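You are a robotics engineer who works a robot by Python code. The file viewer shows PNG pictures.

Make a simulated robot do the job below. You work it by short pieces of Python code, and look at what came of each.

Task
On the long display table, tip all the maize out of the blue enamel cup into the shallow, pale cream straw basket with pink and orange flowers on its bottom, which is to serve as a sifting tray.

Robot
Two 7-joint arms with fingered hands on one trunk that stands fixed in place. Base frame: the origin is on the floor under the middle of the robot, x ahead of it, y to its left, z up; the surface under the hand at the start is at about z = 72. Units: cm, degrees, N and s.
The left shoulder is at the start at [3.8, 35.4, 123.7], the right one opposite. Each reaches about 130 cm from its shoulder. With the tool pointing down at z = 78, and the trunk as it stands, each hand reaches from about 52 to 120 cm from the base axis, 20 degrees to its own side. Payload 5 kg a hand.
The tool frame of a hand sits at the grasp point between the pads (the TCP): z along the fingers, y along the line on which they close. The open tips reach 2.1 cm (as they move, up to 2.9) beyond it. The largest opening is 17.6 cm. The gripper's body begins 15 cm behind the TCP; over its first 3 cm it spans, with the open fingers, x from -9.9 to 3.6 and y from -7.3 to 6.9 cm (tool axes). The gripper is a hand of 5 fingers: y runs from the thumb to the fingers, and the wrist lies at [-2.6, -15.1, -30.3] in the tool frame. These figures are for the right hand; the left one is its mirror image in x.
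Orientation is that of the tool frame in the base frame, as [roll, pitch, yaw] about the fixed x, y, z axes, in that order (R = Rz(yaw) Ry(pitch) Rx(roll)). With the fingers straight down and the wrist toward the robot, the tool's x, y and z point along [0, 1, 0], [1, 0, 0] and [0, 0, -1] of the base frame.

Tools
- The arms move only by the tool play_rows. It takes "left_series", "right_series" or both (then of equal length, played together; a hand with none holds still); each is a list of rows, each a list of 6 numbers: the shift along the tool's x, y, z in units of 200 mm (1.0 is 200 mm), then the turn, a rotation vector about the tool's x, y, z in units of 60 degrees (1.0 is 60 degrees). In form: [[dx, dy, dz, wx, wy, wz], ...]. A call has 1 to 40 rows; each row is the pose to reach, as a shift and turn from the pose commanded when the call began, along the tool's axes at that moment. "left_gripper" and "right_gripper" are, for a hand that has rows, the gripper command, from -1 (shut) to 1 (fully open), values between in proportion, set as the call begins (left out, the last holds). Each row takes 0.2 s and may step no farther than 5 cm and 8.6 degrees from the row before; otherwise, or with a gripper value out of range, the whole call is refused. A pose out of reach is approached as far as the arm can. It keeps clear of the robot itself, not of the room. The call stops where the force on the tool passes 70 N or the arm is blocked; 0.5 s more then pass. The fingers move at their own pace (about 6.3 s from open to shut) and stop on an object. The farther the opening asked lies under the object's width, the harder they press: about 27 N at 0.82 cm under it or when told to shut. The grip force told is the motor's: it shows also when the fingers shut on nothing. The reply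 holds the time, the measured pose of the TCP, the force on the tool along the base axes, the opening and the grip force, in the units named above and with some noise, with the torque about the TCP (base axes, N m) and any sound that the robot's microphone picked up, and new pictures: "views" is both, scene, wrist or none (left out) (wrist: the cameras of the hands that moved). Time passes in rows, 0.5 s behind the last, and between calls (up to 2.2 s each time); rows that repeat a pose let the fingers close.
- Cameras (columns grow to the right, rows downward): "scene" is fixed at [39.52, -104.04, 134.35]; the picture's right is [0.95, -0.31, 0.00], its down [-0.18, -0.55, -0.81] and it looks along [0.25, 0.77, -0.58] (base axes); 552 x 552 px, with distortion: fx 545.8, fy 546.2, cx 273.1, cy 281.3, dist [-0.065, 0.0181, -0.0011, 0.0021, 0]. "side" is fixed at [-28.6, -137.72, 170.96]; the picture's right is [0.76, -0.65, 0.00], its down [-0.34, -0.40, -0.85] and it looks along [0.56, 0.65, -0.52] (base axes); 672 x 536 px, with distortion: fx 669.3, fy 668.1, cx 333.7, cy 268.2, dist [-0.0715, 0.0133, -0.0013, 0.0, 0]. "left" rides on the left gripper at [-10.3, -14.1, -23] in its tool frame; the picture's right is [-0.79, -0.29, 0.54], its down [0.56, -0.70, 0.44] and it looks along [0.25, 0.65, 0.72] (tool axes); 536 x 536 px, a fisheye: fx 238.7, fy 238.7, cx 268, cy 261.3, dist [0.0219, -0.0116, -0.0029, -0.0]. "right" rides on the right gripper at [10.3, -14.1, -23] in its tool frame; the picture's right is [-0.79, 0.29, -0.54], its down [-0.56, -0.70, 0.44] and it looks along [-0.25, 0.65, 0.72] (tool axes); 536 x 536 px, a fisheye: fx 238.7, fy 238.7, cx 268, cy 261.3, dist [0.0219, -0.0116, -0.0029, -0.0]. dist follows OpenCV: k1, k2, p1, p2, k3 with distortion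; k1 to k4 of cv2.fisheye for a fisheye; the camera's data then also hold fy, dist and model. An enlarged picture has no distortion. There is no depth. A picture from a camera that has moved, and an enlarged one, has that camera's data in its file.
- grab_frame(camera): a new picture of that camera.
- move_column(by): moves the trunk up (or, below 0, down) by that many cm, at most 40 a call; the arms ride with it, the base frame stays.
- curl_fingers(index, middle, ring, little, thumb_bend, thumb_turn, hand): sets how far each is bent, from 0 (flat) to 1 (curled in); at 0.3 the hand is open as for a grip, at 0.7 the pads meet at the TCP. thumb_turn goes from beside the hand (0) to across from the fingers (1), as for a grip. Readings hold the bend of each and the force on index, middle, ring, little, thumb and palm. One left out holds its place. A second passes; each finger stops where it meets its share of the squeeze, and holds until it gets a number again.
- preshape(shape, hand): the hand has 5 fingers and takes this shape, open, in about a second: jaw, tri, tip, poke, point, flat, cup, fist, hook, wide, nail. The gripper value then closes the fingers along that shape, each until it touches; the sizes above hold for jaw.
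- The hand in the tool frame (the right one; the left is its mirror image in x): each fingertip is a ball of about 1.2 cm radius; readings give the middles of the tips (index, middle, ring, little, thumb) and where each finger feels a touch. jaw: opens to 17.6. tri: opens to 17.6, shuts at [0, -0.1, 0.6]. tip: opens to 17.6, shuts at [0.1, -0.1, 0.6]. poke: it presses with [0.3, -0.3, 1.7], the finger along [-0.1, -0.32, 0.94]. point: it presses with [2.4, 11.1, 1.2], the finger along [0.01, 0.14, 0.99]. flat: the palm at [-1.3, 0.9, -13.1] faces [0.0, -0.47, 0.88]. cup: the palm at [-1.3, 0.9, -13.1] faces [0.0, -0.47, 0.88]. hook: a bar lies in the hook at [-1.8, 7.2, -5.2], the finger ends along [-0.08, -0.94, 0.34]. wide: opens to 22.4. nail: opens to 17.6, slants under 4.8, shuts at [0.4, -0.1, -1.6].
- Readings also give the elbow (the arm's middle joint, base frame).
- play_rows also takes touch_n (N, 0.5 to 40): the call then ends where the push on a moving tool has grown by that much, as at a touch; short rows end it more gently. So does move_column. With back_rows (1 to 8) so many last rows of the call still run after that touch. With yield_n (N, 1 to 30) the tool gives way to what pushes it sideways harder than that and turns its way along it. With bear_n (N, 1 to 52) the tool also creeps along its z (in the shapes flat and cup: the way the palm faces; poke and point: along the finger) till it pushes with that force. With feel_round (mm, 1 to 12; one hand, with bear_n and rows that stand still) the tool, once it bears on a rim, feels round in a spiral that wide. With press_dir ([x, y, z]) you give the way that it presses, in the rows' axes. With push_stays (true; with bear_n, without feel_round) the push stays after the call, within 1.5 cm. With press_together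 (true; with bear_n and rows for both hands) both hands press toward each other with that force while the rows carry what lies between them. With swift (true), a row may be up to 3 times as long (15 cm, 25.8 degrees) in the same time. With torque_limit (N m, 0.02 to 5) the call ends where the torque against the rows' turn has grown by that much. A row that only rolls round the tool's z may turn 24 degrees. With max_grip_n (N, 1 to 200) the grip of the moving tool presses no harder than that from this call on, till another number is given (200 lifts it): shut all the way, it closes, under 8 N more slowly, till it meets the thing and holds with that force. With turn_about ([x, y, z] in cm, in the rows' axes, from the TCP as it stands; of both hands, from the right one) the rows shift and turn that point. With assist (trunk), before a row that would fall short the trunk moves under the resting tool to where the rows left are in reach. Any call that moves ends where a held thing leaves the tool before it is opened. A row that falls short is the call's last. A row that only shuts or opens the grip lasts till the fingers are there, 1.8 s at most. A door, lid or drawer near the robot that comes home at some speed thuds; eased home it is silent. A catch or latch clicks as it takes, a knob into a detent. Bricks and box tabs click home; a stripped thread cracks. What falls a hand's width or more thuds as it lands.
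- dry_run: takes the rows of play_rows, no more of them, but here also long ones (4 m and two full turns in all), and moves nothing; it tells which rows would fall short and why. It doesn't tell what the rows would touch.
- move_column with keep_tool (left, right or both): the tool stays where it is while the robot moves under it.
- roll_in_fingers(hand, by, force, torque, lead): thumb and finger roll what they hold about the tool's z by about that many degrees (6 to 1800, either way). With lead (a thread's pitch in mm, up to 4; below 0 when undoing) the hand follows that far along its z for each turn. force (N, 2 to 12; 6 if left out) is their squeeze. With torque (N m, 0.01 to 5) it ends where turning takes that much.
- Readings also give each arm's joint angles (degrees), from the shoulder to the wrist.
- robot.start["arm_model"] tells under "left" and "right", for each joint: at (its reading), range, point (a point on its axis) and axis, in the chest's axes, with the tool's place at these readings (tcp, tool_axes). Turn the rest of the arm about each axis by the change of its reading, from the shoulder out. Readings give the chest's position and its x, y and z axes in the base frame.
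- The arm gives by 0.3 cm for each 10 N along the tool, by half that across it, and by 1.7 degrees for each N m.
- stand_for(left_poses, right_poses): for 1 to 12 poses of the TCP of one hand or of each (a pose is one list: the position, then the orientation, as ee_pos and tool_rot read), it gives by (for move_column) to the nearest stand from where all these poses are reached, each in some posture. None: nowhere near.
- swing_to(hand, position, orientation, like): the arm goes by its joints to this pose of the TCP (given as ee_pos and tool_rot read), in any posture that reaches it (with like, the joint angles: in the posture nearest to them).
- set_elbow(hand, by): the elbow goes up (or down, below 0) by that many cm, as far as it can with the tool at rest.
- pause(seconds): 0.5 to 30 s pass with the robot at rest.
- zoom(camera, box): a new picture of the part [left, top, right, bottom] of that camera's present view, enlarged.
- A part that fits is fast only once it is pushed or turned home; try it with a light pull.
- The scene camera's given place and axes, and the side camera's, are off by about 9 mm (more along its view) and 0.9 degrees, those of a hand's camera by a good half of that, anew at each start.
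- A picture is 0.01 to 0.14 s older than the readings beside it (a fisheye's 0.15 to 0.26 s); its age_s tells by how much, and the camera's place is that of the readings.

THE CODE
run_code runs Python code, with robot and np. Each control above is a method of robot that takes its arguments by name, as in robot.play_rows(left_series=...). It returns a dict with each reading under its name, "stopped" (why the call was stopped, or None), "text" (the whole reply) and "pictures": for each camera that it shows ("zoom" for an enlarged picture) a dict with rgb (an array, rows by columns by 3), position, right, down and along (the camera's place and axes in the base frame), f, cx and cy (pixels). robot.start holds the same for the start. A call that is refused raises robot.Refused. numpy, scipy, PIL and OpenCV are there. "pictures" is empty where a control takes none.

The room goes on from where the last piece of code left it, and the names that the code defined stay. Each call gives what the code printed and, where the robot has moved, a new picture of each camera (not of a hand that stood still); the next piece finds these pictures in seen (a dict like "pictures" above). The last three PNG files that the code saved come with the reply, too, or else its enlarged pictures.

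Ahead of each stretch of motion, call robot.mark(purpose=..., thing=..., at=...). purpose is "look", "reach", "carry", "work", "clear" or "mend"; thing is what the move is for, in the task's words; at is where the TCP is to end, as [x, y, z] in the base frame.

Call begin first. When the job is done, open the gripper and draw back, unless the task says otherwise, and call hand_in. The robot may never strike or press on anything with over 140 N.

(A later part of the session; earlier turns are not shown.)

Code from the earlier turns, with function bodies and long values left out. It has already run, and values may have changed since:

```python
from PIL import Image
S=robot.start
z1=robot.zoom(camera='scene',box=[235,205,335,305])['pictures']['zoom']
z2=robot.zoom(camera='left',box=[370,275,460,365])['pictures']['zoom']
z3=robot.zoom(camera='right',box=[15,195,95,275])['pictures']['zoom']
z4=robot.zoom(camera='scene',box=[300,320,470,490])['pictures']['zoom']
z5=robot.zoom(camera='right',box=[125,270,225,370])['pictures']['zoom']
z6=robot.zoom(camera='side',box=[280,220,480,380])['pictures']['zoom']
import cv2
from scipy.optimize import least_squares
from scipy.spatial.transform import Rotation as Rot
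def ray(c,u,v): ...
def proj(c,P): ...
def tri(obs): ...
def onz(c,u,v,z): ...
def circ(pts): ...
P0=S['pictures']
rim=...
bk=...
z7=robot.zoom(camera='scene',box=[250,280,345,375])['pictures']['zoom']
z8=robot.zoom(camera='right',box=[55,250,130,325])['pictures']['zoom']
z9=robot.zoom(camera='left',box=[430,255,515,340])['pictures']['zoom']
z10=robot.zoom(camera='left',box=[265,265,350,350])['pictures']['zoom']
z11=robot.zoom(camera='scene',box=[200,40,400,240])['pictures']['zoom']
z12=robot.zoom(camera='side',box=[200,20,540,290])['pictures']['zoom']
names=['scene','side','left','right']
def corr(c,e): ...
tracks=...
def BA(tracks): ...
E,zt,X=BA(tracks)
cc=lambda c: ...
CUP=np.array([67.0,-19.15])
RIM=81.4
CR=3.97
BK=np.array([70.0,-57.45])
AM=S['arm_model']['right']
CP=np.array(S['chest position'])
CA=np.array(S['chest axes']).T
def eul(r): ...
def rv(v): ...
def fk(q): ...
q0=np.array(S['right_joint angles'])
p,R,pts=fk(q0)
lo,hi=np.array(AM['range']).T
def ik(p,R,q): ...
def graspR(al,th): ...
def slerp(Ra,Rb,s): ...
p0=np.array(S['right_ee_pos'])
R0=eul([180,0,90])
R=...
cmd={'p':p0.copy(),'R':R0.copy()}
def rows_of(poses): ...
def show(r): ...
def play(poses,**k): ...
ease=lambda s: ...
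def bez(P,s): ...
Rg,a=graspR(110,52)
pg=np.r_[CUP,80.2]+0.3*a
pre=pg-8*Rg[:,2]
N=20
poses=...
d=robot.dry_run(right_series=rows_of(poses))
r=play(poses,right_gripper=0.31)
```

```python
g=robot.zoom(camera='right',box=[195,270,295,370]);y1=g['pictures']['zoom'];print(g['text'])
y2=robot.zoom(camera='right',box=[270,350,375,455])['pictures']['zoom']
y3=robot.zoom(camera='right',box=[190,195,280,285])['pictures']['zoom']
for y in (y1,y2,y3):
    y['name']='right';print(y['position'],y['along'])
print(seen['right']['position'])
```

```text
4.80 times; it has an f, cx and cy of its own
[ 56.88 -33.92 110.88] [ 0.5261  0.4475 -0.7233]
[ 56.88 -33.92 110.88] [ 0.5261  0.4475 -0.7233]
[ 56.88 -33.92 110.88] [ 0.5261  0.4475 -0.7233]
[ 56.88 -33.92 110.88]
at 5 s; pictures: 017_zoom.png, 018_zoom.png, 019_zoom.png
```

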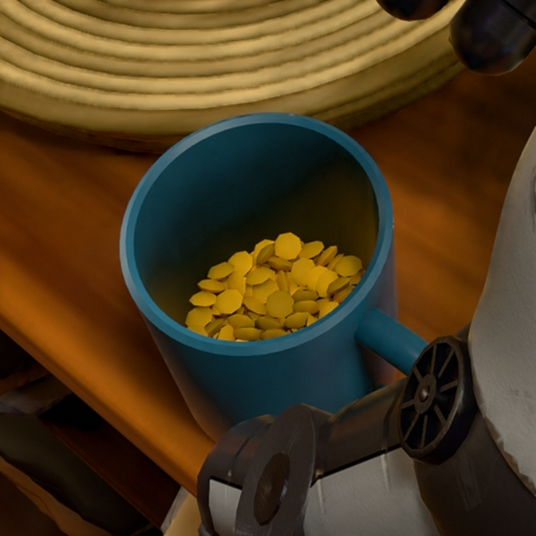

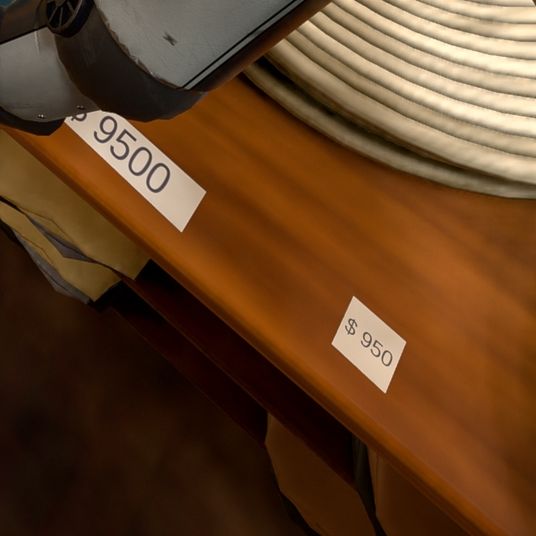

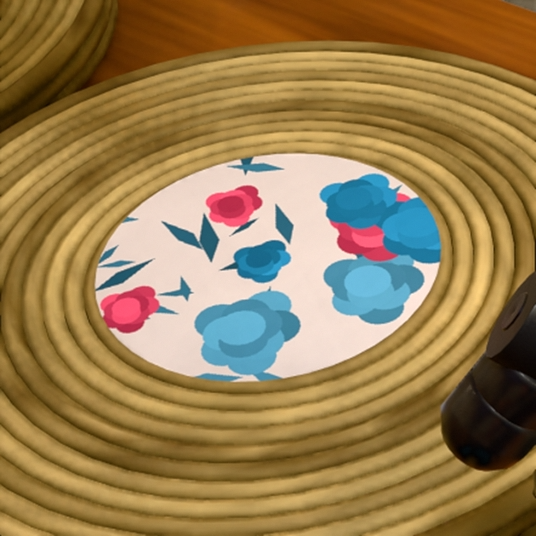

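```python
add={2:(y2,181,232),3:(y2,206,192),4:(y2,331,344),5:(y2,353,296),6:(y2,385,393),7:(y2,406,342),11:(y3,233,206),12:(y3,128,309),13:(y3,261,260),14:(y3,372,288)}
tr2=[(t+([add[i]] if i in add else []),o) for i,(t,o) in enumerate(tracks)]
rp=[(120,250),(272,113),(394,220),(238,355),(160,157),(355,138),(350,313),(150,322)]
print('old',circ([onz(cc(y1),u,v,81.4) for u,v in rp]))
for i,(c,u,v) in add.items(): print(i,(onz(cc(c),u,v,X[i,2])-X[i]).round(2))
E,zt,X=BA(tr2);print(E.round(2))
rim['r2']=(y1,rp)
for z in (80.75,81,81.25,81.5):
    print(z,{k:circ([onz(cc(c),u,v,z) for u,v in p])[:2] for k,(c,p) in rim.items()})
pm,Rm=np.array(r['right_ee_pos']),eul(r['right_tool_rot'])
tips=pm+np.array(r['right_fingertips'])@Rm.T
print(proj(cc(y3),tips[:1]),proj(cc(y1),tips[[0,1,4]]))
```

```text
old (array([ 67.06, -19.24]), np.float64(3.98), np.float64(0.05))
2 [ 0.04 -0.07  0.  ]
3 [ 0.05 -0.06  0.  ]
4 [ 0.02 -0.1   0.  ]
5 [ 0.04 -0.08  0.  ]
6 [ 0.09 -0.09  0.  ]
7 [ 0.04 -0.07  0.  ]
11 [-0.12 -0.21  0.  ]
12 [-0.08 -0.24  0.  ]
13 [-0.04 -0.16  0.  ]
14 [-0.13 -0.17  0.  ]
cost 17.158535199807318 table 72.22884070152713 sd pt [0.23970282 0.22834659 0.25993009]
[[-0.39 -0.39  0.05  0.16 -0.73 -0.14]
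 [ 0.18  0.17 -0.03 -0.16  0.18 -0.01]
 [-0.14 -0.19  0.89  0.2   0.14 -0.54]
 [-0.15  0.32 -0.03 -0.12  0.05 -0.29]]
80.75 {'s': (array([ 67.35, -18.29]), np.float64(4.0)), 'l': (array([ 67.14, -19.17]), np.float64(3.97)), 'r': (array([ 67.25, -18.85]), np.float64(4.04)), 'd': (array([ 67.81, -18.22]), np.float64(4.02)), 'r2': (array([ 67.33, -18.8 ]), np.float64(4.07))}
81 {'s': (array([ 67.22, -18.68]), np.float64(3.98)), 'l': (array([ 67.09, -19.14]), np.float64(3.95)), 'r': (array([ 67.18, -19.01]), np.float64(4.02)), 'd': (array([ 67.54, -18.55]), np.float64(4.01)), 'r2': (array([ 67.24, -18.93]), np.float64(4.04))}
81.25 {'s': (array([ 67.09, -19.08]), np.float64(3.96)), 'l': (array([ 67.03, -19.11]), np.float64(3.92)), 'r': (array([ 67.1 , -19.18]), np.float64(4.0)), 'd': (array([ 67.28, -18.89]), np.float64(4.0)), 'r2': (array([ 67.15, -19.05]), np.float64(4.0))}
81.5 {'s': (array([ 66.96, -19.47]), np.float64(3.94)), 'l': (array([ 66.98, -19.08]), np.float64(3.9)), 'r': (array([ 67.03, -19.34]), np.float64(3.98)), 'd': (array([ 67.01, -19.22]), np.float64(3.99)), 'r2': (array([ 67.06, -19.18]), np.float64(3.97))}
[[496.05361532 414.72928297]] [[417.03395405 -27.36503224]
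 [494.13654336  25.73374881]
 [268.68205139 472.12830573]]
at 5 s; pictures: none, as the robot has not moved
```

```python
CUP=np.array([67.1,-19.1]);RIM=81.25;ZT=72.23
sr=dict(seen['right']);sr['name']='right'
# upper pale mat outline and lower pale mat outline on the cup's side
up={'z7':(z7,[(440,10),(439,70),(455,130)]),'z8':(z8,[(289,0),(305,55),(340,105),(400,160),(470,197)]),'z9':(z9,[(0,172),(100,160),(180,125),(240,75)]),'z2':(z2,[(60,20),(150,58),(250,72),(350,62)])}
lowm={'z7':(z7,[(419,110),(428,190),(470,275),(530,332)]),'z8':(z8,[(286,15),(305,85),(350,143),(420,195),(500,224)]),'z9':(z9,[(0,188),(100,175),(180,137)]),'z2':(z2,[(0,12),(60,50),(150,80),(250,92),(350,86)])}
for z in (75,75.7):
    print('upper',z,circ([onz(cc(c),u,v,z) for c,p in up.values() for u,v in p]))
for z in (73.2,73.8):
    print('lower',z,circ([onz(cc(c),u,v,z) for c,p in lowm.values() for u,v in p]))
print('pale centre',tri([(cc(P0['scene']),419,290),(cc(P0['left']),421,211),(cc(P0['right']),147,226),(cc(z6),447,170)]))
print('gold edge',[onz(cc(y1),u,v,75.3).round(1) for u,v in [(0,105),(80,130),(160,138),(350,108),(440,62)]])
print('pale edge',[onz(cc(z2),u,v,75.3).round(1) for u,v in [(25,0),(60,20),(150,58),(250,72),(350,62)]])
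ft=np.array(r['right_fingertips'])
for al in (110,114):
    Rg,a=graspR(al,52);pg=np.r_[CUP,79.3]+0.5*a
    print(al,(pg+ft@Rg.T).round(1).tolist())
```

```text
upper 75 (array([ 86.73, -36.79]), np.float64(16.1), np.float64(0.47))
upper 75.7 (array([ 86.74, -36.78]), np.float64(16.26), np.float64(0.42))
lower 73.2 (array([ 87.58, -36.72]), np.float64(17.29), np.float64(0.23))
lower 73.8 (array([ 87.77, -36.94]), np.float64(17.71), np.float64(0.28))
pale centre (array([ 87.21, -36.85,  76.53]), [0.23, 0.12, 0.14, 0.07])
gold edge [array([67.3, -4.4, 75.3]), array([68.4, -7.8, 75.3]), array([ 69.9, -10.6,  75.3]), array([ 75.1, -15.6,  75.3]), array([ 78.8, -17.1,  75.3])]
pale edge [array([ 83.9, -20.8,  75.3]), array([ 81.6, -21.6,  75.3]), array([ 76.9, -23.8,  75.3]), array([ 73.8, -26.9,  75.3]), array([ 71.9, -30.5,  75.3])]
110 [[73.1, -15.1, 79.4], [73.9, -17.3, 77.6], [74.9, -19.6, 76.3], [76.3, -22.8, 76.5], [60.1, -20.7, 78.9]]
114 [[72.8, -14.7, 79.4], [73.8, -16.8, 77.6], [74.9, -19.1, 76.3], [76.5, -22.2, 76.5], [60.2, -21.2, 78.9]]
at 5 s; pictures: none, as the robot has not moved
```

```python
cmd['p'],cmd['R']=pm.copy(),Rm.copy()
Rg,a=graspR(116,52);pg=np.r_[CUP,79.45]+0.5*a
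N=9
poses=[(bez([pm,pg-4*Rg[:,2],pg],ease(i/N)),slerp(Rm,Rg,ease(min(1,i/(N-2))))) for i in range(1,N+1)]
robot.mark(purpose='reach',thing='blue enamel cup',at=[float(v) for v in pg.round(1)])
r=play(poses,right_gripper=0.22,touch_n=6)
```

```text
9 rows, max step [1.4  1.21]
stopped None
clock: 9.1
right_ee_pos: [66.67, -18.3, 79.61]
right_tool_rot: [-179.6, -38.5, 115.4]
right_force: [0.3, -0.1, -0.2]
right_ft_torque: [-0.03, 0.0, -0.01]
right_opening: 10.7
right_finger_force: 0.0
right_shape: jaw
right_bend: [0.46, 0.46, 0.45, 0.46, 0.46, 0.99]
right_finger forces: [0.0, 0.0, 0.0, 0.1, 0.1, 0.0]
right_fingertips: [[1.02, 6.57, 0.7], [-1.96, 6.63, 0.68], [-4.79, 6.71, -0.05], [-7.38, 6.96, -2.22], [-0.04, -6.78, 0.49]]
right_joint angles: [29.8, 42.2, -28.8, 109.7, 75.8, -62.5, 21.4]
right_elbow: [23.23, -67.34, 91.07]
right joints allow a turn about the tool's z of: [160.0, -170.0]
trunk travel left (down, up): [-39.6, 40.5]
chest position: [3.71, 0.03, 123.87]
chest axes: [[0.9962, -0.0002, -0.0866], [0.0003, 1.0, 0.0001], [0.0866, -0.0001, 0.9962]]
err [-0.21  0.35  0.16] [ 0.31  0.5  -0.35]
at 9 s; pictures: scene, right, side
```

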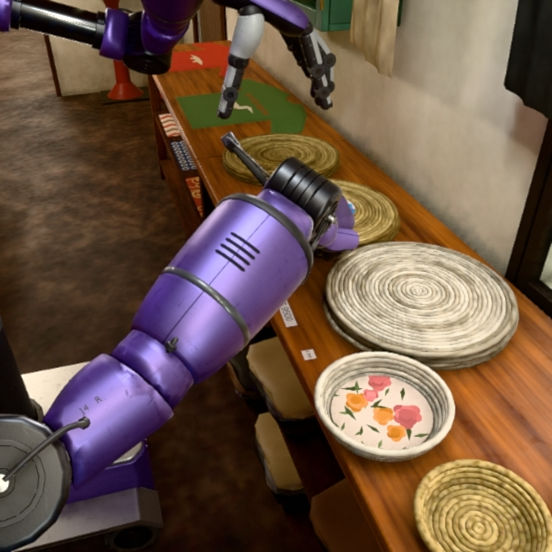

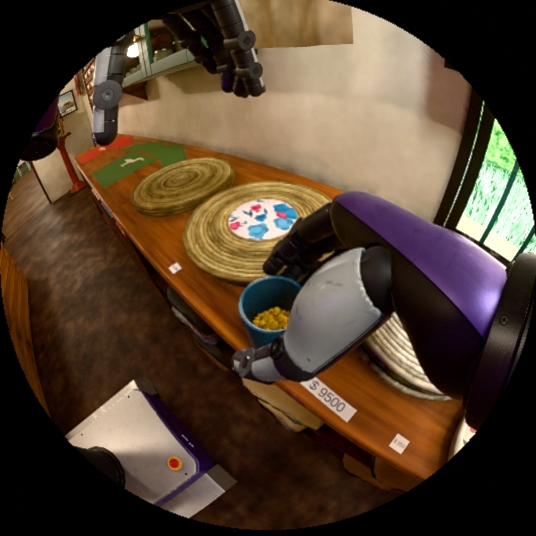

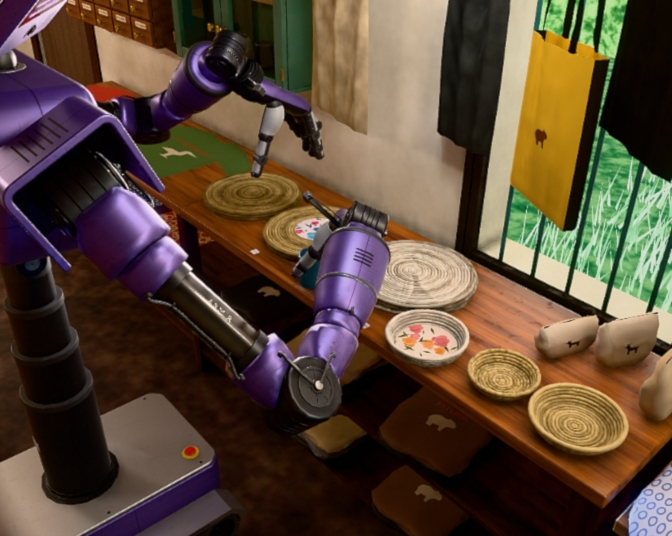

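```python
w1=robot.zoom(camera='right',box=[205,235,355,385])['pictures']['zoom']
w2=robot.zoom(camera='left',box=[360,250,500,390])['pictures']['zoom']
w3=robot.zoom(camera='side',box=[260,195,372,307])['pictures']['zoom']
```

```text
at 9 s; pictures: 022_zoom.png, 023_zoom.png, 024_zoom.png
```

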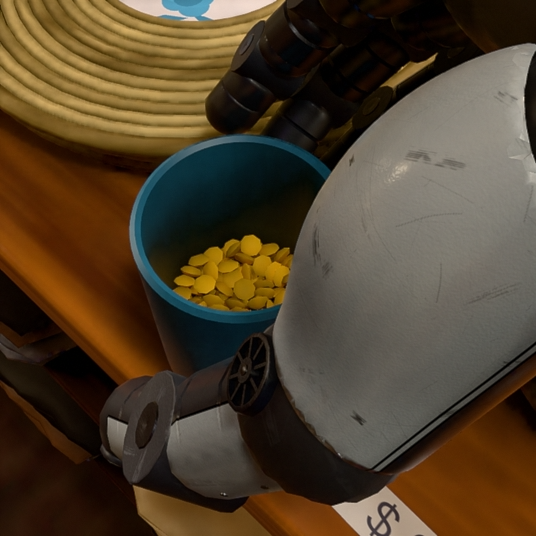

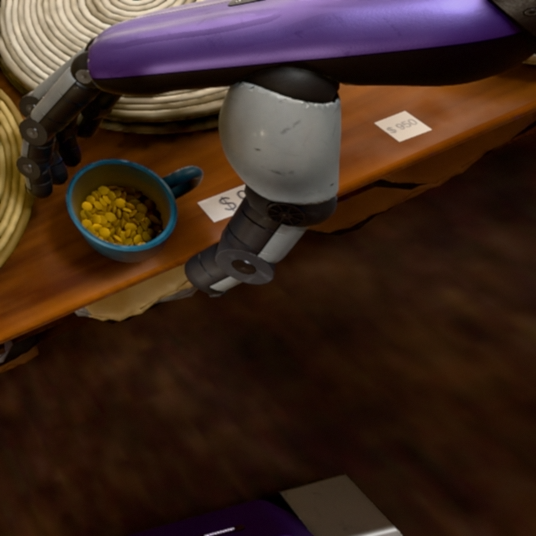

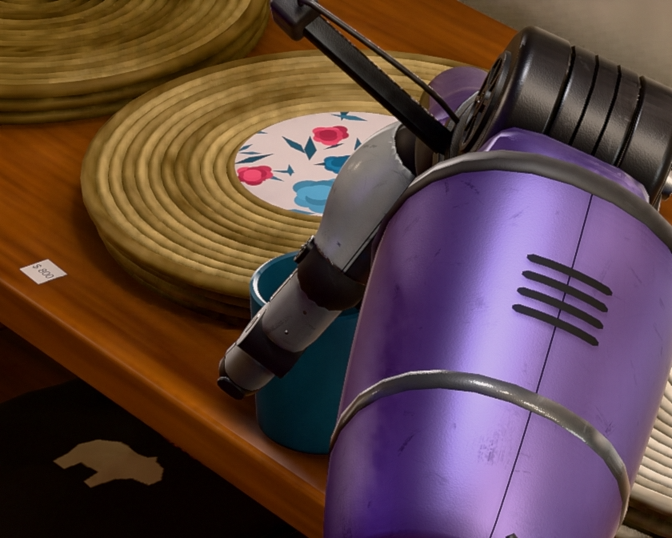

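```python
cmd['p'],cmd['R']=np.array(r['right_ee_pos']),eul(r['right_tool_rot'])
pa,Ra=cmd['p'].copy(),cmd['R'].copy();Rg=Ra.copy()
pg=np.r_[CUP,79.35]+0.55*a
poses=[(pa+(pg-pa)*min(1,i/2),Rg) for i in range(1,9)]
r=play(poses,right_gripper=-1,max_grip_n=18)
w1=robot.zoom(camera='right',box=[205,235,355,385])['pictures']['zoom']
w2=robot.zoom(camera='left',box=[370,275,460,365])['pictures']['zoom']
w3=robot.zoom(camera='side',box=[260,195,372,307])['pictures']['zoom']
```

```text
8 rows, max step [0.22 0.  ]
stopped None
clock: 11.2
right_ee_pos: [66.92, -18.79, 79.19]
right_tool_rot: [-179.6, -38.4, 115.9]
right_force: [0.0, 0.2, -0.1]
right_mean force: [-0.2, -0.01, 0.0]
right_ft_torque: [-0.04, 0.01, -0.01]
right_opening: 7.02
right_finger_force: 18.2
right_shape: jaw
right_bend: [0.54, 0.53, 0.56, 0.56, 0.54, 1.0]
right_finger forces: [10.0, 4.3, 0.1, 0.0, 15.1, 0.1]
right_fingertips: [[1.14, 4.71, 0.75], [-1.9, 5.03, 0.79], [-4.79, 4.37, -0.09], [-7.38, 4.7, -2.23], [0.04, -4.8, 0.51]]
right_touch: [[0.81, 3.74, 0.42], [-1.92, 4.04, 0.72], -, -, [-0.07, -3.69, 0.4]]
right_joint angles: [29.9, 42.3, -28.7, 108.9, 76.8, -62.6, 19.9]
right_elbow: [23.22, -67.69, 90.86]
right joints allow a turn about the tool's z of: [160.0, -170.0]
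trunk travel left (down, up): [-39.6, 40.5]
chest position: [3.71, 0.04, 123.87]
chest axes: [[0.9962, -0.0002, -0.0866], [0.0002, 1.0, 0.0001], [0.0866, -0.0001, 0.9962]]
err [ 0.06 -0.18 -0.16] [-0.09 -0.04  0.5 ]
at 11 s; pictures: scene, right, side, 026_zoom.png, 027_zoom.png, 028_zoom.png
```

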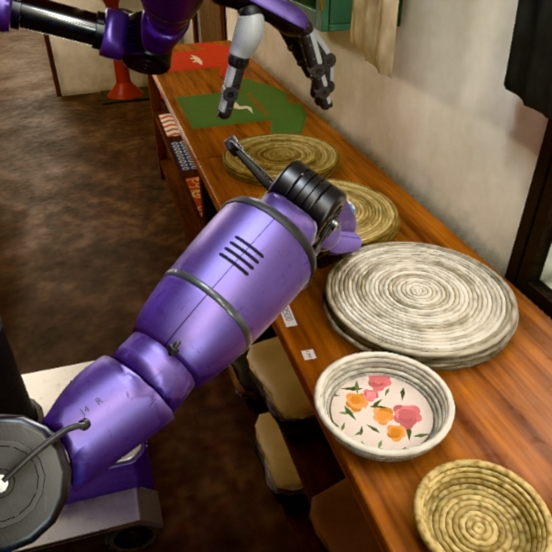

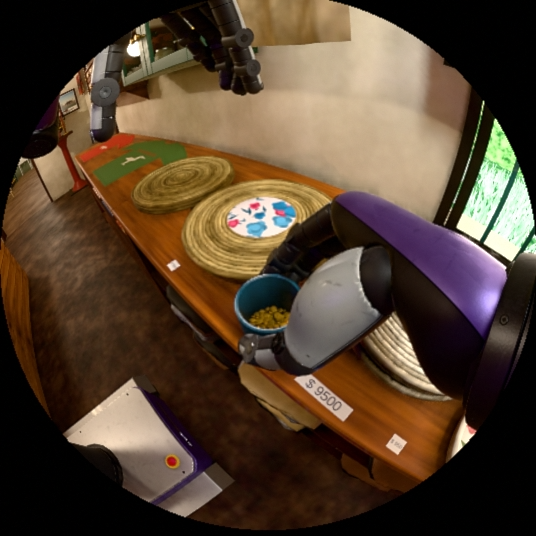

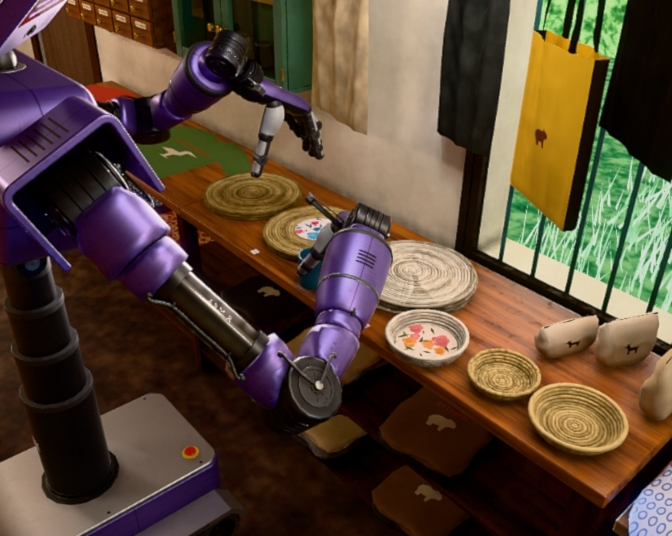

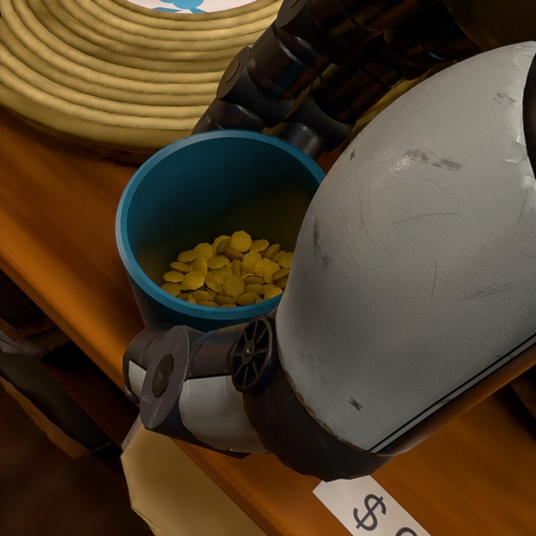

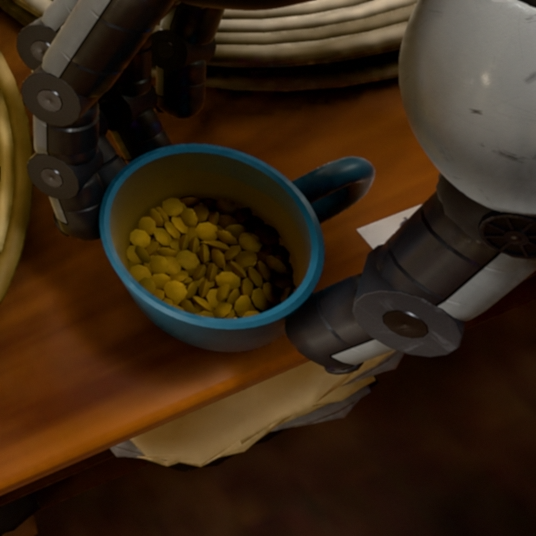

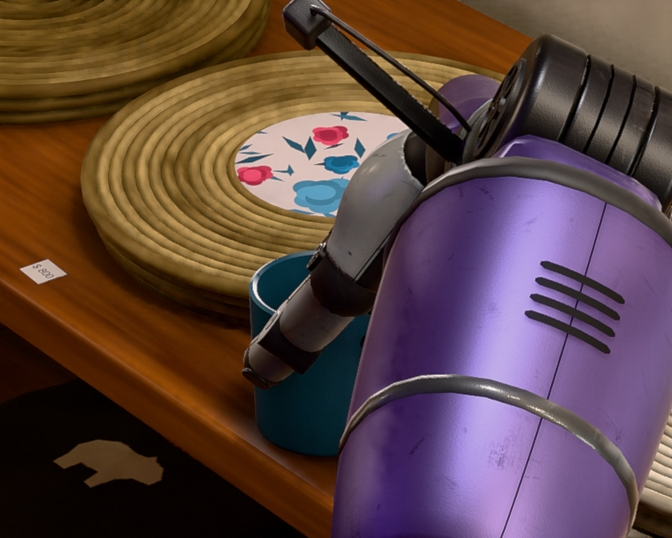

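```python
w1['name']='right';w2['name']='left'
print(circ([onz(cc(w1),u,v,RIM) for u,v in [(115,222),(150,158),(235,129),(300,150),(135,284),(222,319)]]),circ([onz(cc(w2),u,v,RIM) for u,v in [(99,220),(195,143),(324,255),(228,329),(135,161),(283,178),(140,296),(298,304)]]))
pG,RG=np.array(r['right_ee_pos']),eul(r['right_tool_rot'])
cupG=np.r_[67.05,-19.5,RIM]
cT=RG.T@(cupG-pG);uT=RG.T@[0,0,1.];aT=RG.T@a;bT=np.cross(uT,aT)
lipT=cT+CR*aT
ang=np.linspace(0,2*np.pi,36,endpoint=False)
ring_=lambda h,rad=CR:cT-h*uT+rad*(np.outer(np.cos(ang),aT)+np.outer(np.sin(ang),bT))
cupPts=np.vstack([ring_(h) for h in np.linspace(0,9.05,10)])
hand=[]
def seg(P,rad):
    for A,B in zip(P,P[1:]):
        for s in np.linspace(0,1,5): hand.append(np.r_[np.array(A)*(1-s)+np.array(B)*s,rad])
seg([[1.1,4.7,.7],[1.5,6.8,-1.5],[2,8.5,-5],[2.6,5.8,-10.5]],1.5)
seg([[-1.9,5,.8],[-1.5,9.3,-4.5],[-1,5.8,-10]],1.5)
seg([[-4.8,4.4,0],[-4.8,9,-5],[-4.5,5.8,-10.5]],1.5)
seg([[-7.4,4.7,-2.2],[-7.8,8,-6.5],[-8,4.8,-11]],1.5)
seg([[0,-4.8,.5],[0,-6.5,-2.5],[0,-6.5,-7]],1.7);seg([[0,-6.5,-7],[0,-5,-12]],2.8)
seg([[2,5,-11.5],[1.5,-5,-17]],2.4);seg([[-2.6,-6,-18],[-2.6,-15,-30]],4.5);seg([[-2.6,-15,-30],[-2.6,-15.1,-30.3]],9);seg([[3,-12,-26],[10.3,-14.1,-23]],2.5)
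hand=np.array(hand)
def clear(P):
    rb=np.linalg.norm(P[:,:2]-BK,axis=1)
    d1=np.hypot(rb-9.2,P[:,2]-75.7)-0.6
    d2=np.hypot(np.maximum(0,np.linalg.norm(P[:,:2]-[87.3,-36.8],axis=1)-17.2),np.maximum(0,P[:,2]-76.6))
    d3=np.hypot(np.maximum(0,61.2-P[:,0]),np.maximum(0,P[:,2]-ZT))
    return np.min([d1,d2,d3],0)
Rp=rv([0,0,-4])@RG;dP=rv([0,0,-4])@a;axP=np.cross([0,0,1],dP)
from scipy.interpolate import PchipInterpolator as Pc
lz=Pc([0,35,50,60,70,80,90,100,110,120,135],[88.5,86,83.6,81.9,80.2,78.8,77.7,77.2,77.2,77.6,79])
lb=Pc([0,60,90,135],[-1,-1.8,-2.5,-2.5])
def pour(T):
    R=rv(axP*T)@Rp;L=np.r_[BK,float(lz(T))]+float(lb(T))*dP
    return L-R@lipT,R
for T in (0,35,50,60,70,80,90,100,110,120,125,130,135):
    p,R=pour(T);ch=clear(p+hand[:,:3]@R.T)-hand[:,3]
    print(T,p.round(1),'cup',clear(p+cupPts@R.T).min().round(1),'hand',ch.min().round(1),hand[ch.argmin(),:3].round(1))
```

```text
(array([ 66.84, -19.41]), np.float64(3.96), np.float64(0.04)) (array([ 66.8 , -19.28]), np.float64(3.94), np.float64(0.06))
0 [ 71.8 -61.3  86.4] cup 3.2 hand 5.6 [-4.8  4.4  0. ]
35 [ 72.1 -62.2  86.2] cup 3.1 hand 7.5 [-1.9  5.   0.8]
50 [ 72.2 -62.3  84.8] cup 1.6 hand 6.5 [1.1 4.7 0.7]
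60 [ 72.1 -62.2  83.7] cup 1.1 hand 5.3 [1.1 4.7 0.7]
70 [ 72.1 -62.1  82.6] cup 1.2 hand 4.1 [1.1 4.7 0.7]
80 [ 72.  -62.   81.7] cup 1.3 hand 3.2 [1.1 4.7 0.7]
90 [ 71.9 -61.6  81. ] cup 1.4 hand 2.6 [1.1 4.7 0.7]
100 [ 71.7 -61.   80.8] cup 2.1 hand 2.6 [1.1 4.7 0.7]
110 [ 71.4 -60.5  81. ] cup 3.1 hand 2.7 [ 1.5  6.8 -1.5]
120 [ 71.2 -59.8  81.5] cup 4.4 hand 2.2 [ 2.   8.5 -5. ]
125 [ 71.  -59.5  81.8] cup 5.1 hand 1.8 [  2.    5.  -11.5]
130 [ 70.9 -59.2  82.3] cup 5.8 hand 1.3 [  2.    5.  -11.5]
135 [ 70.8 -58.9  82.8] cup 6.5 hand 0.9 [  2.    5.  -11.5]
at 11 s; pictures: none, as the robot has not moved
```

```python
cupG=np.r_[66.83,-19.38,RIM];cT=RG.T@(cupG-pG);lipT=cT+CR*aT
cupPts=np.vstack([ring_(h) for h in np.linspace(0,9.05,10)])
cmd['p'],cmd['R']=(pG+pg)/2,slerp(RG,Rg,0.5)
pS,RS=cmd['p'].copy(),cmd['R'].copy()
pe,Re=pour(30);N=22;poses=[(pS,RS)]
for i in range(1,N+1):
    s=ease(i/N)
    p=bez([pS,pS+[0,0,9],pS+[0,-6,10],pe+[-2,14,2.5],pe],s)
    R=rv(axP*30*ease(np.clip((i/N-0.55)/0.45,0,1)))@slerp(RS,Rp,s)
    poses.append((p,R))
print([(float(clear(p+cupPts@R.T).min().round(1)),float((clear(p+hand[:,:3]@R.T)-hand[:,3]).min().round(1))) for p,R in poses])
d=robot.dry_run(right_series=rows_of(poses+[pour(T) for T in range(40,131,10)]));print(d['text'])
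if 'every row is in reach' in d['text']:
    robot.mark(purpose='carry',thing='blue enamel cup with the maize, to the straw basket',at=[float(v) for v in pe.round(1)])
    r=play(poses,right_gripper=-1,max_grip_n=26)
    w1=robot.zoom(camera='right',box=[205,235,355,385])['pictures']['zoom']
    w2=robot.zoom(camera='scene',box=[290,280,510,500])['pictures']['zoom']
    w3=robot.zoom(camera='side',box=[360,230,520,390])['pictures']['zoom']
```

```text
[(0.0, -0.6), (0.3, -0.4), (0.9, 0.1), (1.8, 0.7), (2.8, 1.5), (4.0, 2.4), (4.9, 3.4), (4.5, 4.5), (4.2, 5.4), (4.0, 6.1), (4.2, 6.7), (4.6, 7.0), (4.8, 7.2), (4.8, 7.3), (4.6, 7.4), (4.3, 7.4), (4.1, 7.8), (5.1, 8.1), (5.4, 8.0), (4.7, 7.9), (4.0, 7.8), (3.6, 7.6), (3.4, 7.6)]
33 rows, max step [ 4.16 10.  ]
every row is in reach
right fingertips at the last pose, as now bent (base frame): [[75.8, -58.2, 81.3], [76.0, -58.0, 84.4], [75.2, -57.5, 87.2], [74.6, -55.3, 89.8], [66.9, -61.5, 82.4]]
23 rows, max step [4.16 4.5 ]
stopped None
clock: 16.4
right_ee_pos: [72.58, -62.54, 86.64]
right_tool_rot: [-179.6, -8.4, 112.2]
right_force: [-0.5, 0.6, -1.6]
right_ft_torque: [-0.04, 0.04, -0.02]
right_opening: 6.58
right_finger_force: 26.1
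right_shape: jaw
right_bend: [0.54, 0.53, 0.57, 0.57, 0.56, 1.0]
right_finger forces: [15.6, 7.4, 0.0, 0.0, 23.6, 0.0]
right_fingertips: [[0.97, 4.62, 0.72], [-1.9, 5.03, 0.79], [-4.79, 4.18, 0.0], [-7.52, 4.6, -2.09], [0.01, -4.77, 0.51]]
right_touch: [[0.69, 3.79, 0.49], [-1.86, 4.01, 0.72], -, -, [0.12, -3.55, 0.43]]
right_joint angles: [27.8, 67.1, -12.8, 98.0, 83.5, -68.8, -7.5]
right_elbow: [15.38, -80.8, 106.42]
right joints allow a turn about the tool's z of: [180.0, -150.0]
trunk travel left (down, up): [-39.6, 40.5]
chest position: [3.71, 0.01, 123.87]
chest axes: [[0.9962, -0.0001, -0.0865], [0.0001, 1.0, 0.0003], [0.0865, -0.0003, 0.9962]]
err [ 0.26 -0.25  0.17] [-0.02  0.05  0.29]
at 17 s; pictures: scene, right, side, 032_zoom.png, 033_zoom.png, 034_zoom.png
```

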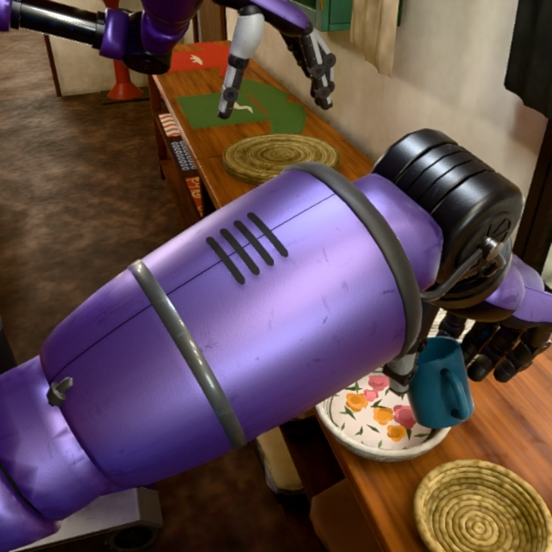

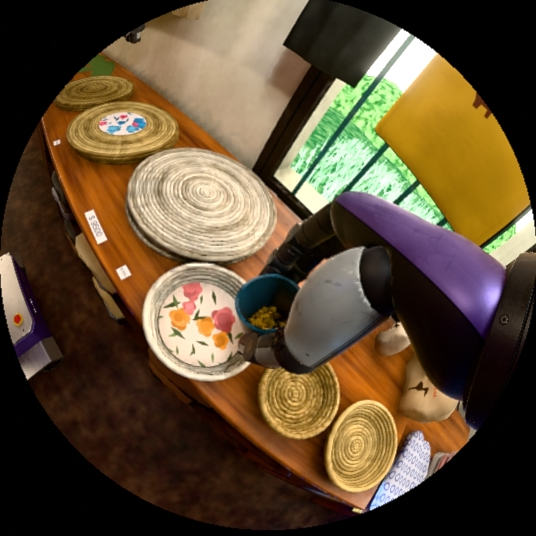

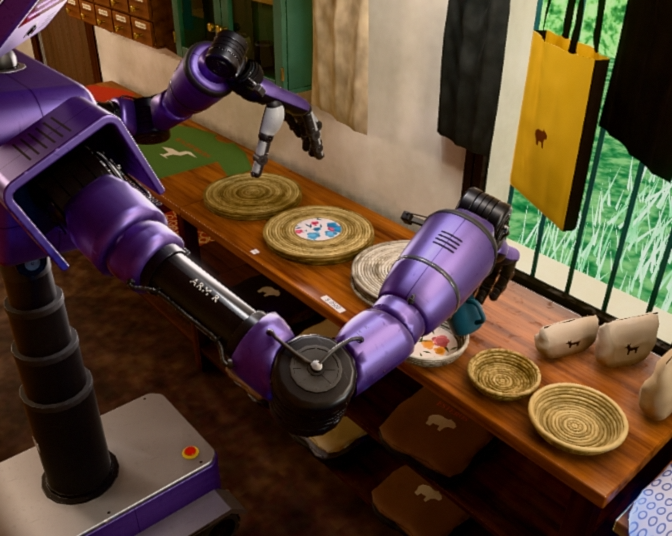

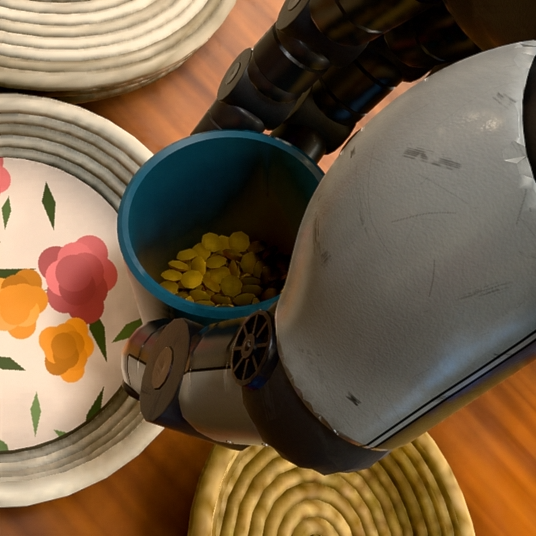

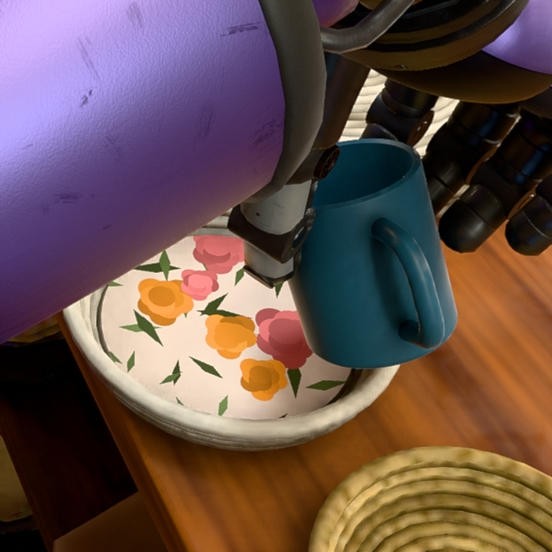

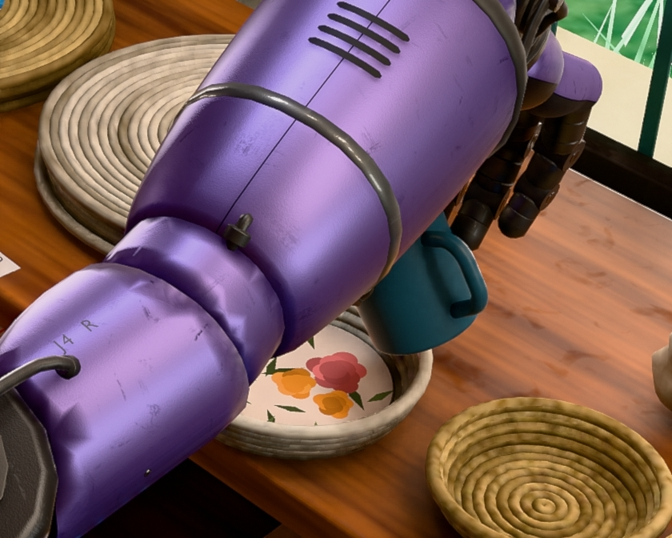

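```python
def overlay(cs,r,fn):
    p,R=np.array(r['right_ee_pos']),eul(r['right_tool_rot']);ims=[]
    for c,n in cs:
        c=dict(c);c['name']=n;im=np.ascontiguousarray(c['rgb']).copy()
        for P,col in ((p+np.vstack([ring_(0),ring_(9.05,3.8)])@R.T,(255,0,0)),(np.c_[BK[0]+9.8*np.cos(ang),BK[1]+9.8*np.sin(ang),75.8+0*ang],(0,255,0)),(np.array([p+R@lipT]),(255,255,0))):
            for u,v in proj(cc(c),P): cv2.circle(im,(int(round(u)),int(round(v))),2,col,-1)
        ims.append(cv2.resize(im,(int(im.shape[1]*540/im.shape[0]),540)))
    Image.fromarray(np.hstack(ims)).save(fn)
overlay([(w2,'scene'),(w3,'side'),(seen['right'],'right')],r,'ov.png')
```

```text
at 17 s; pictures: ov.png
```

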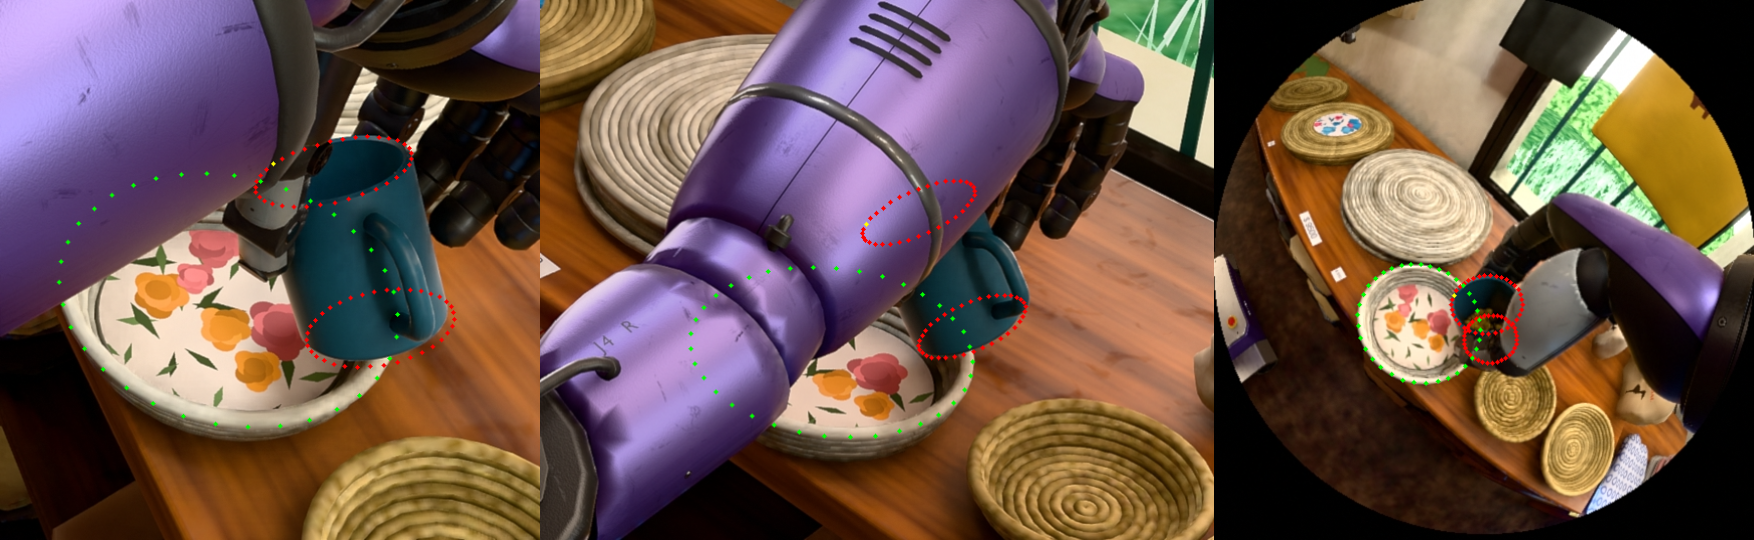

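```python
cmd['p']=0.7*np.array(r['right_ee_pos'])+0.3*cmd['p'];cmd['R']=slerp(cmd['R'],eul(r['right_tool_rot']),0.5)
Tf=Pc([0,2,6,10,14,36,40],[30,35,54,70,79,116,120])
poses=[]
for i in range(1,41):
    p,R=pour(float(Tf(i)));poses.append((p+[0,0,0.15],R))
robot.mark(purpose='work',thing='tip the maize out of the blue enamel cup into the straw basket',at=[float(v) for v in poses[-1][0].round(1)])
r=play(poses)
w1=robot.zoom(camera='right',box=[190,220,340,370])['pictures']['zoom']
w2=robot.zoom(camera='scene',box=[290,280,510,500])['pictures']['zoom']
w3=robot.zoom(camera='side',box=[360,250,500,390])['pictures']['zoom']
```

```text
40 rows, max step [0.57 5.27]
stopped None
clock: 25.2
right_ee_pos: [71.28, -59.71, 81.63]
right_tool_rot: [179.7, 81.7, 111.4]
right_force: [0.4, 0.5, -1.9]
right_ft_torque: [-0.01, 0.02, -0.07]
right_opening: 6.62
right_finger_force: 26.3
right_shape: jaw
right_bend: [0.54, 0.53, 0.57, 0.57, 0.56, 1.0]
right_finger forces: [16.1, 7.8, 0.1, 0.0, 24.3, 0.0]
right_fingertips: [[0.97, 4.62, 0.72], [-1.9, 5.03, 0.79], [-4.79, 4.18, 0.0], [-7.52, 4.6, -2.09], [0.0, -4.7, 0.44]]
right_touch: [[0.66, 3.79, 0.46], [-1.91, 4.03, 0.72], -, -, [-0.02, -3.58, 0.53]]
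right_joint angles: [20.1, 52.0, -48.1, 121.0, -39.1, -83.8, 6.2]
right_elbow: [15.3, -73.17, 92.84]
right joints allow a turn about the tool's z of: [180.0, -180.0]
trunk travel left (down, up): [-39.6, 40.5]
chest position: [3.51, -0.12, 123.82]
chest axes: [[0.9963, 0.0, -0.0862], [0.0, 1.0, 0.0001], [0.0862, -0.0001, 0.9963]]
err [ 0.01 -0.03 -0.16] [-0.09 -0.05  0.04]
at 25 s; pictures: scene, right, side, 037_zoom.png, 038_zoom.png, 039_zoom.png
```

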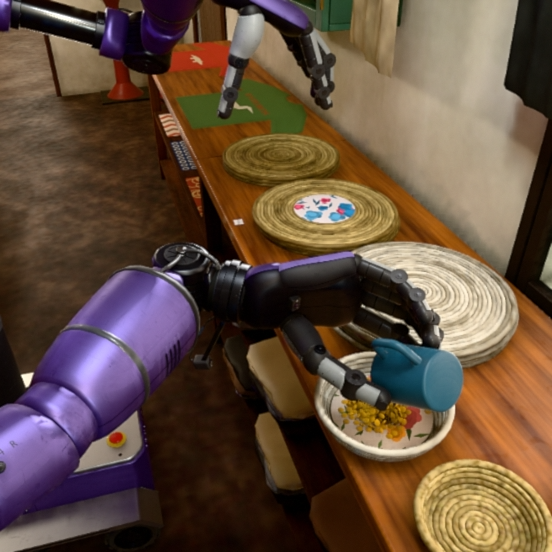

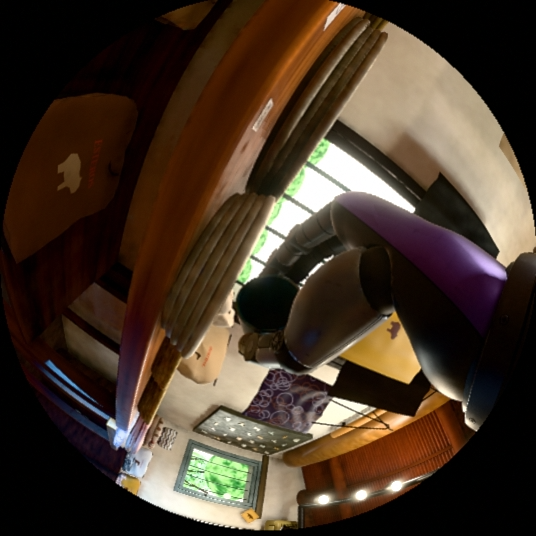

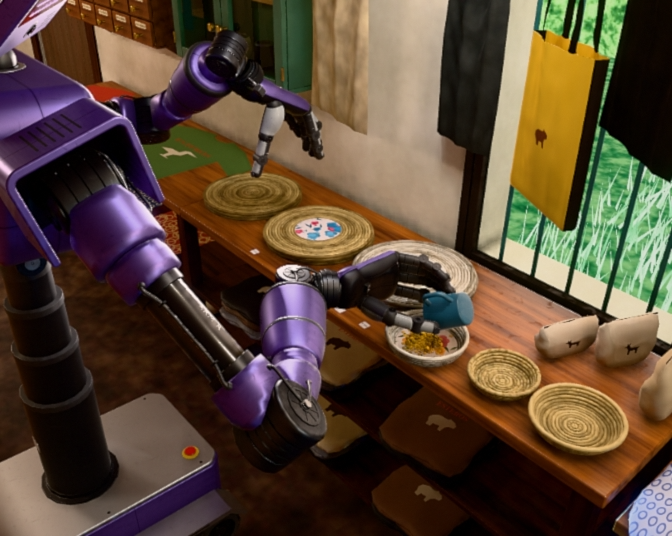

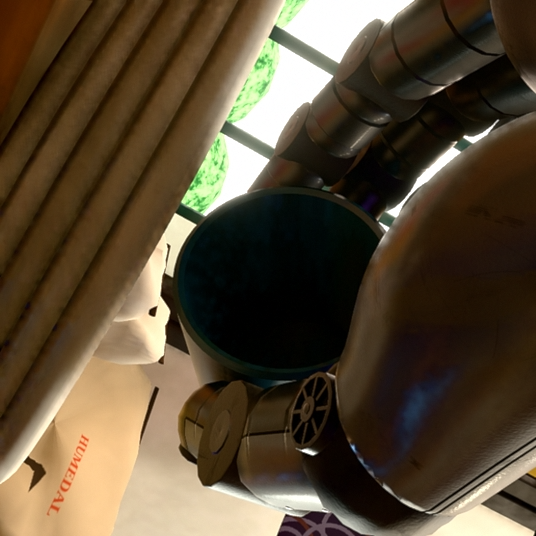

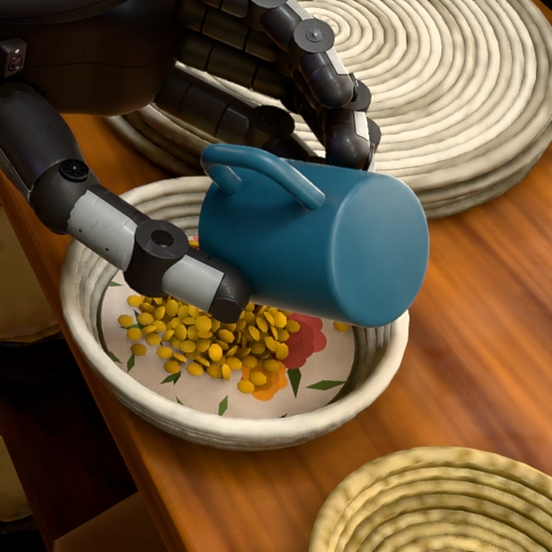

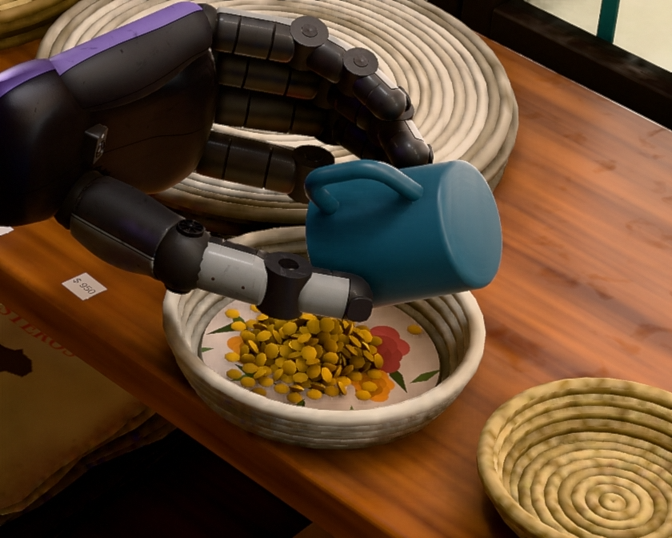

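```python
w=robot.zoom(camera='right',box=[230,268,305,343])['pictures']['zoom']
im=(np.clip(w['rgb']/255*5,0,1)**0.6*255).astype(np.uint8)
w['name']='right';p,R=np.array(r['right_ee_pos']),eul(r['right_tool_rot'])
im2=im.copy()
for u,v in proj(cc(w),p+np.vstack([ring_(8.6,3.5)]+[[cT-h*uT+3.6*aT] for h in np.linspace(0,8.6,10)])@R.T): cv2.circle(im2,(int(u),int(v)),2,(255,0,0),-1)
Image.fromarray(np.hstack([im,im2])).save('in.png')
```

```text
at 25 s; pictures: in.png
```

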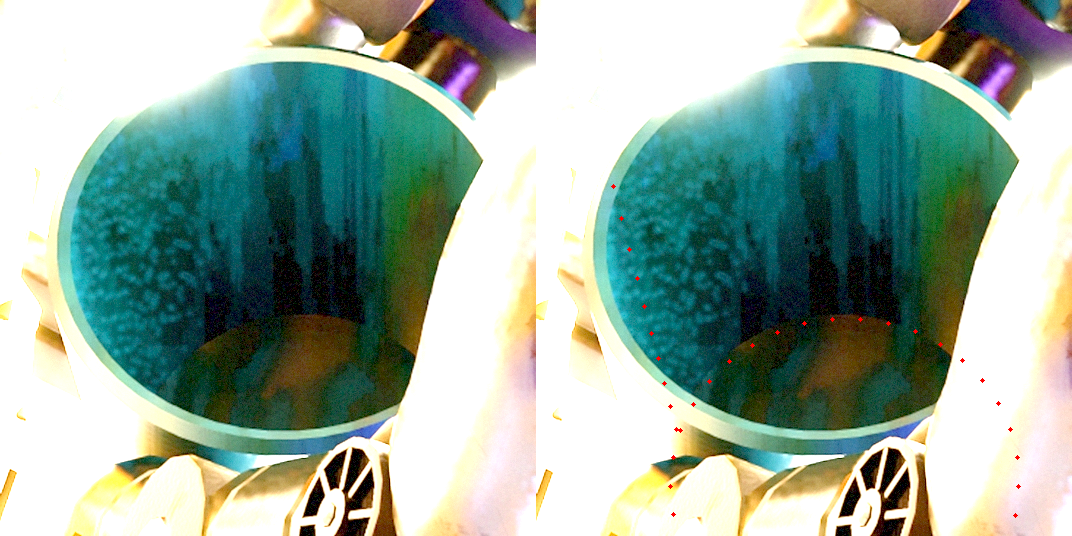

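```python
def pour2(T):
    p,R=pour(T);return p+[0,0,0.15+1.2*np.clip((T-120)/16,0,1)],R
poses=[pour2(120+16*ease(i/8)) for i in range(1,9)]
print([round(float((clear(p+hand[:,:3]@R.T)-hand[:,3]).min()),1) for p,R in poses])
d=robot.dry_run(right_series=rows_of(poses));print(d['text'])
before=w3
if 'every row is in reach' in d['text']:
    robot.mark(purpose='work',thing='tip the last maize out of the blue enamel cup into the straw basket',at=[float(v) for v in poses[-1][0].round(1)])
    r=play(poses)
    w2=robot.zoom(camera='scene',box=[290,280,510,500])['pictures']['zoom']
    w3=robot.zoom(camera='side',box=[360,250,500,390])['pictures']['zoom']
```

```text
[2.5, 2.6, 2.4, 2.3, 2.2, 2.1, 2.1, 2.1]
8 rows, max step [0.53 2.94]
every row is in reach
right fingertips at the last pose, as now bent (base frame): [[75.4, -57.8, 83.4], [75.6, -57.3, 86.3], [74.5, -56.6, 89.0], [73.8, -54.2, 91.4], [66.6, -60.9, 84.3]]
8 rows, max step [0.53 2.94]
stopped None
clock: 27.1
right_ee_pos: [70.78, -58.67, 84.27]
right_tool_rot: [3.4, 82.6, -64.9]
right_force: [-0.8, -0.8, -2.7]
right_ft_torque: [-0.1, -0.07, 0.05]
right_opening: 6.62
right_finger_force: 25.8
right_shape: jaw
right_bend: [0.54, 0.53, 0.57, 0.57, 0.56, 1.0]
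right_finger forces: [16.3, 7.8, 0.0, 0.0, 24.4, 0.0]
right_fingertips: [[0.97, 4.62, 0.72], [-1.9, 5.03, 0.79], [-4.79, 4.18, 0.0], [-7.52, 4.6, -2.09], [0.0, -4.7, 0.44]]
right_touch: [[0.67, 3.82, 0.49], [-1.87, 3.96, 0.69], -, -, [0.04, -3.52, 0.47]]
right_joint angles: [20.9, 49.9, -54.3, 116.3, -55.7, -86.2, 3.0]
right_elbow: [15.94, -71.61, 90.94]
right joints allow a turn about the tool's z of: [170.0, -80.0]
trunk travel left (down, up): [-39.6, 40.5]
chest position: [3.63, -0.0, 123.74]
chest axes: [[0.9962, 0.0, -0.0868], [0.0, 1.0, 0.0001], [0.0868, -0.0001, 0.9962]]
err [-0.07 -0.02 -0.11] [ 0.31 -0.21  0.05]
at 27 s; pictures: scene, right, side, 044_zoom.png, 045_zoom.png
```

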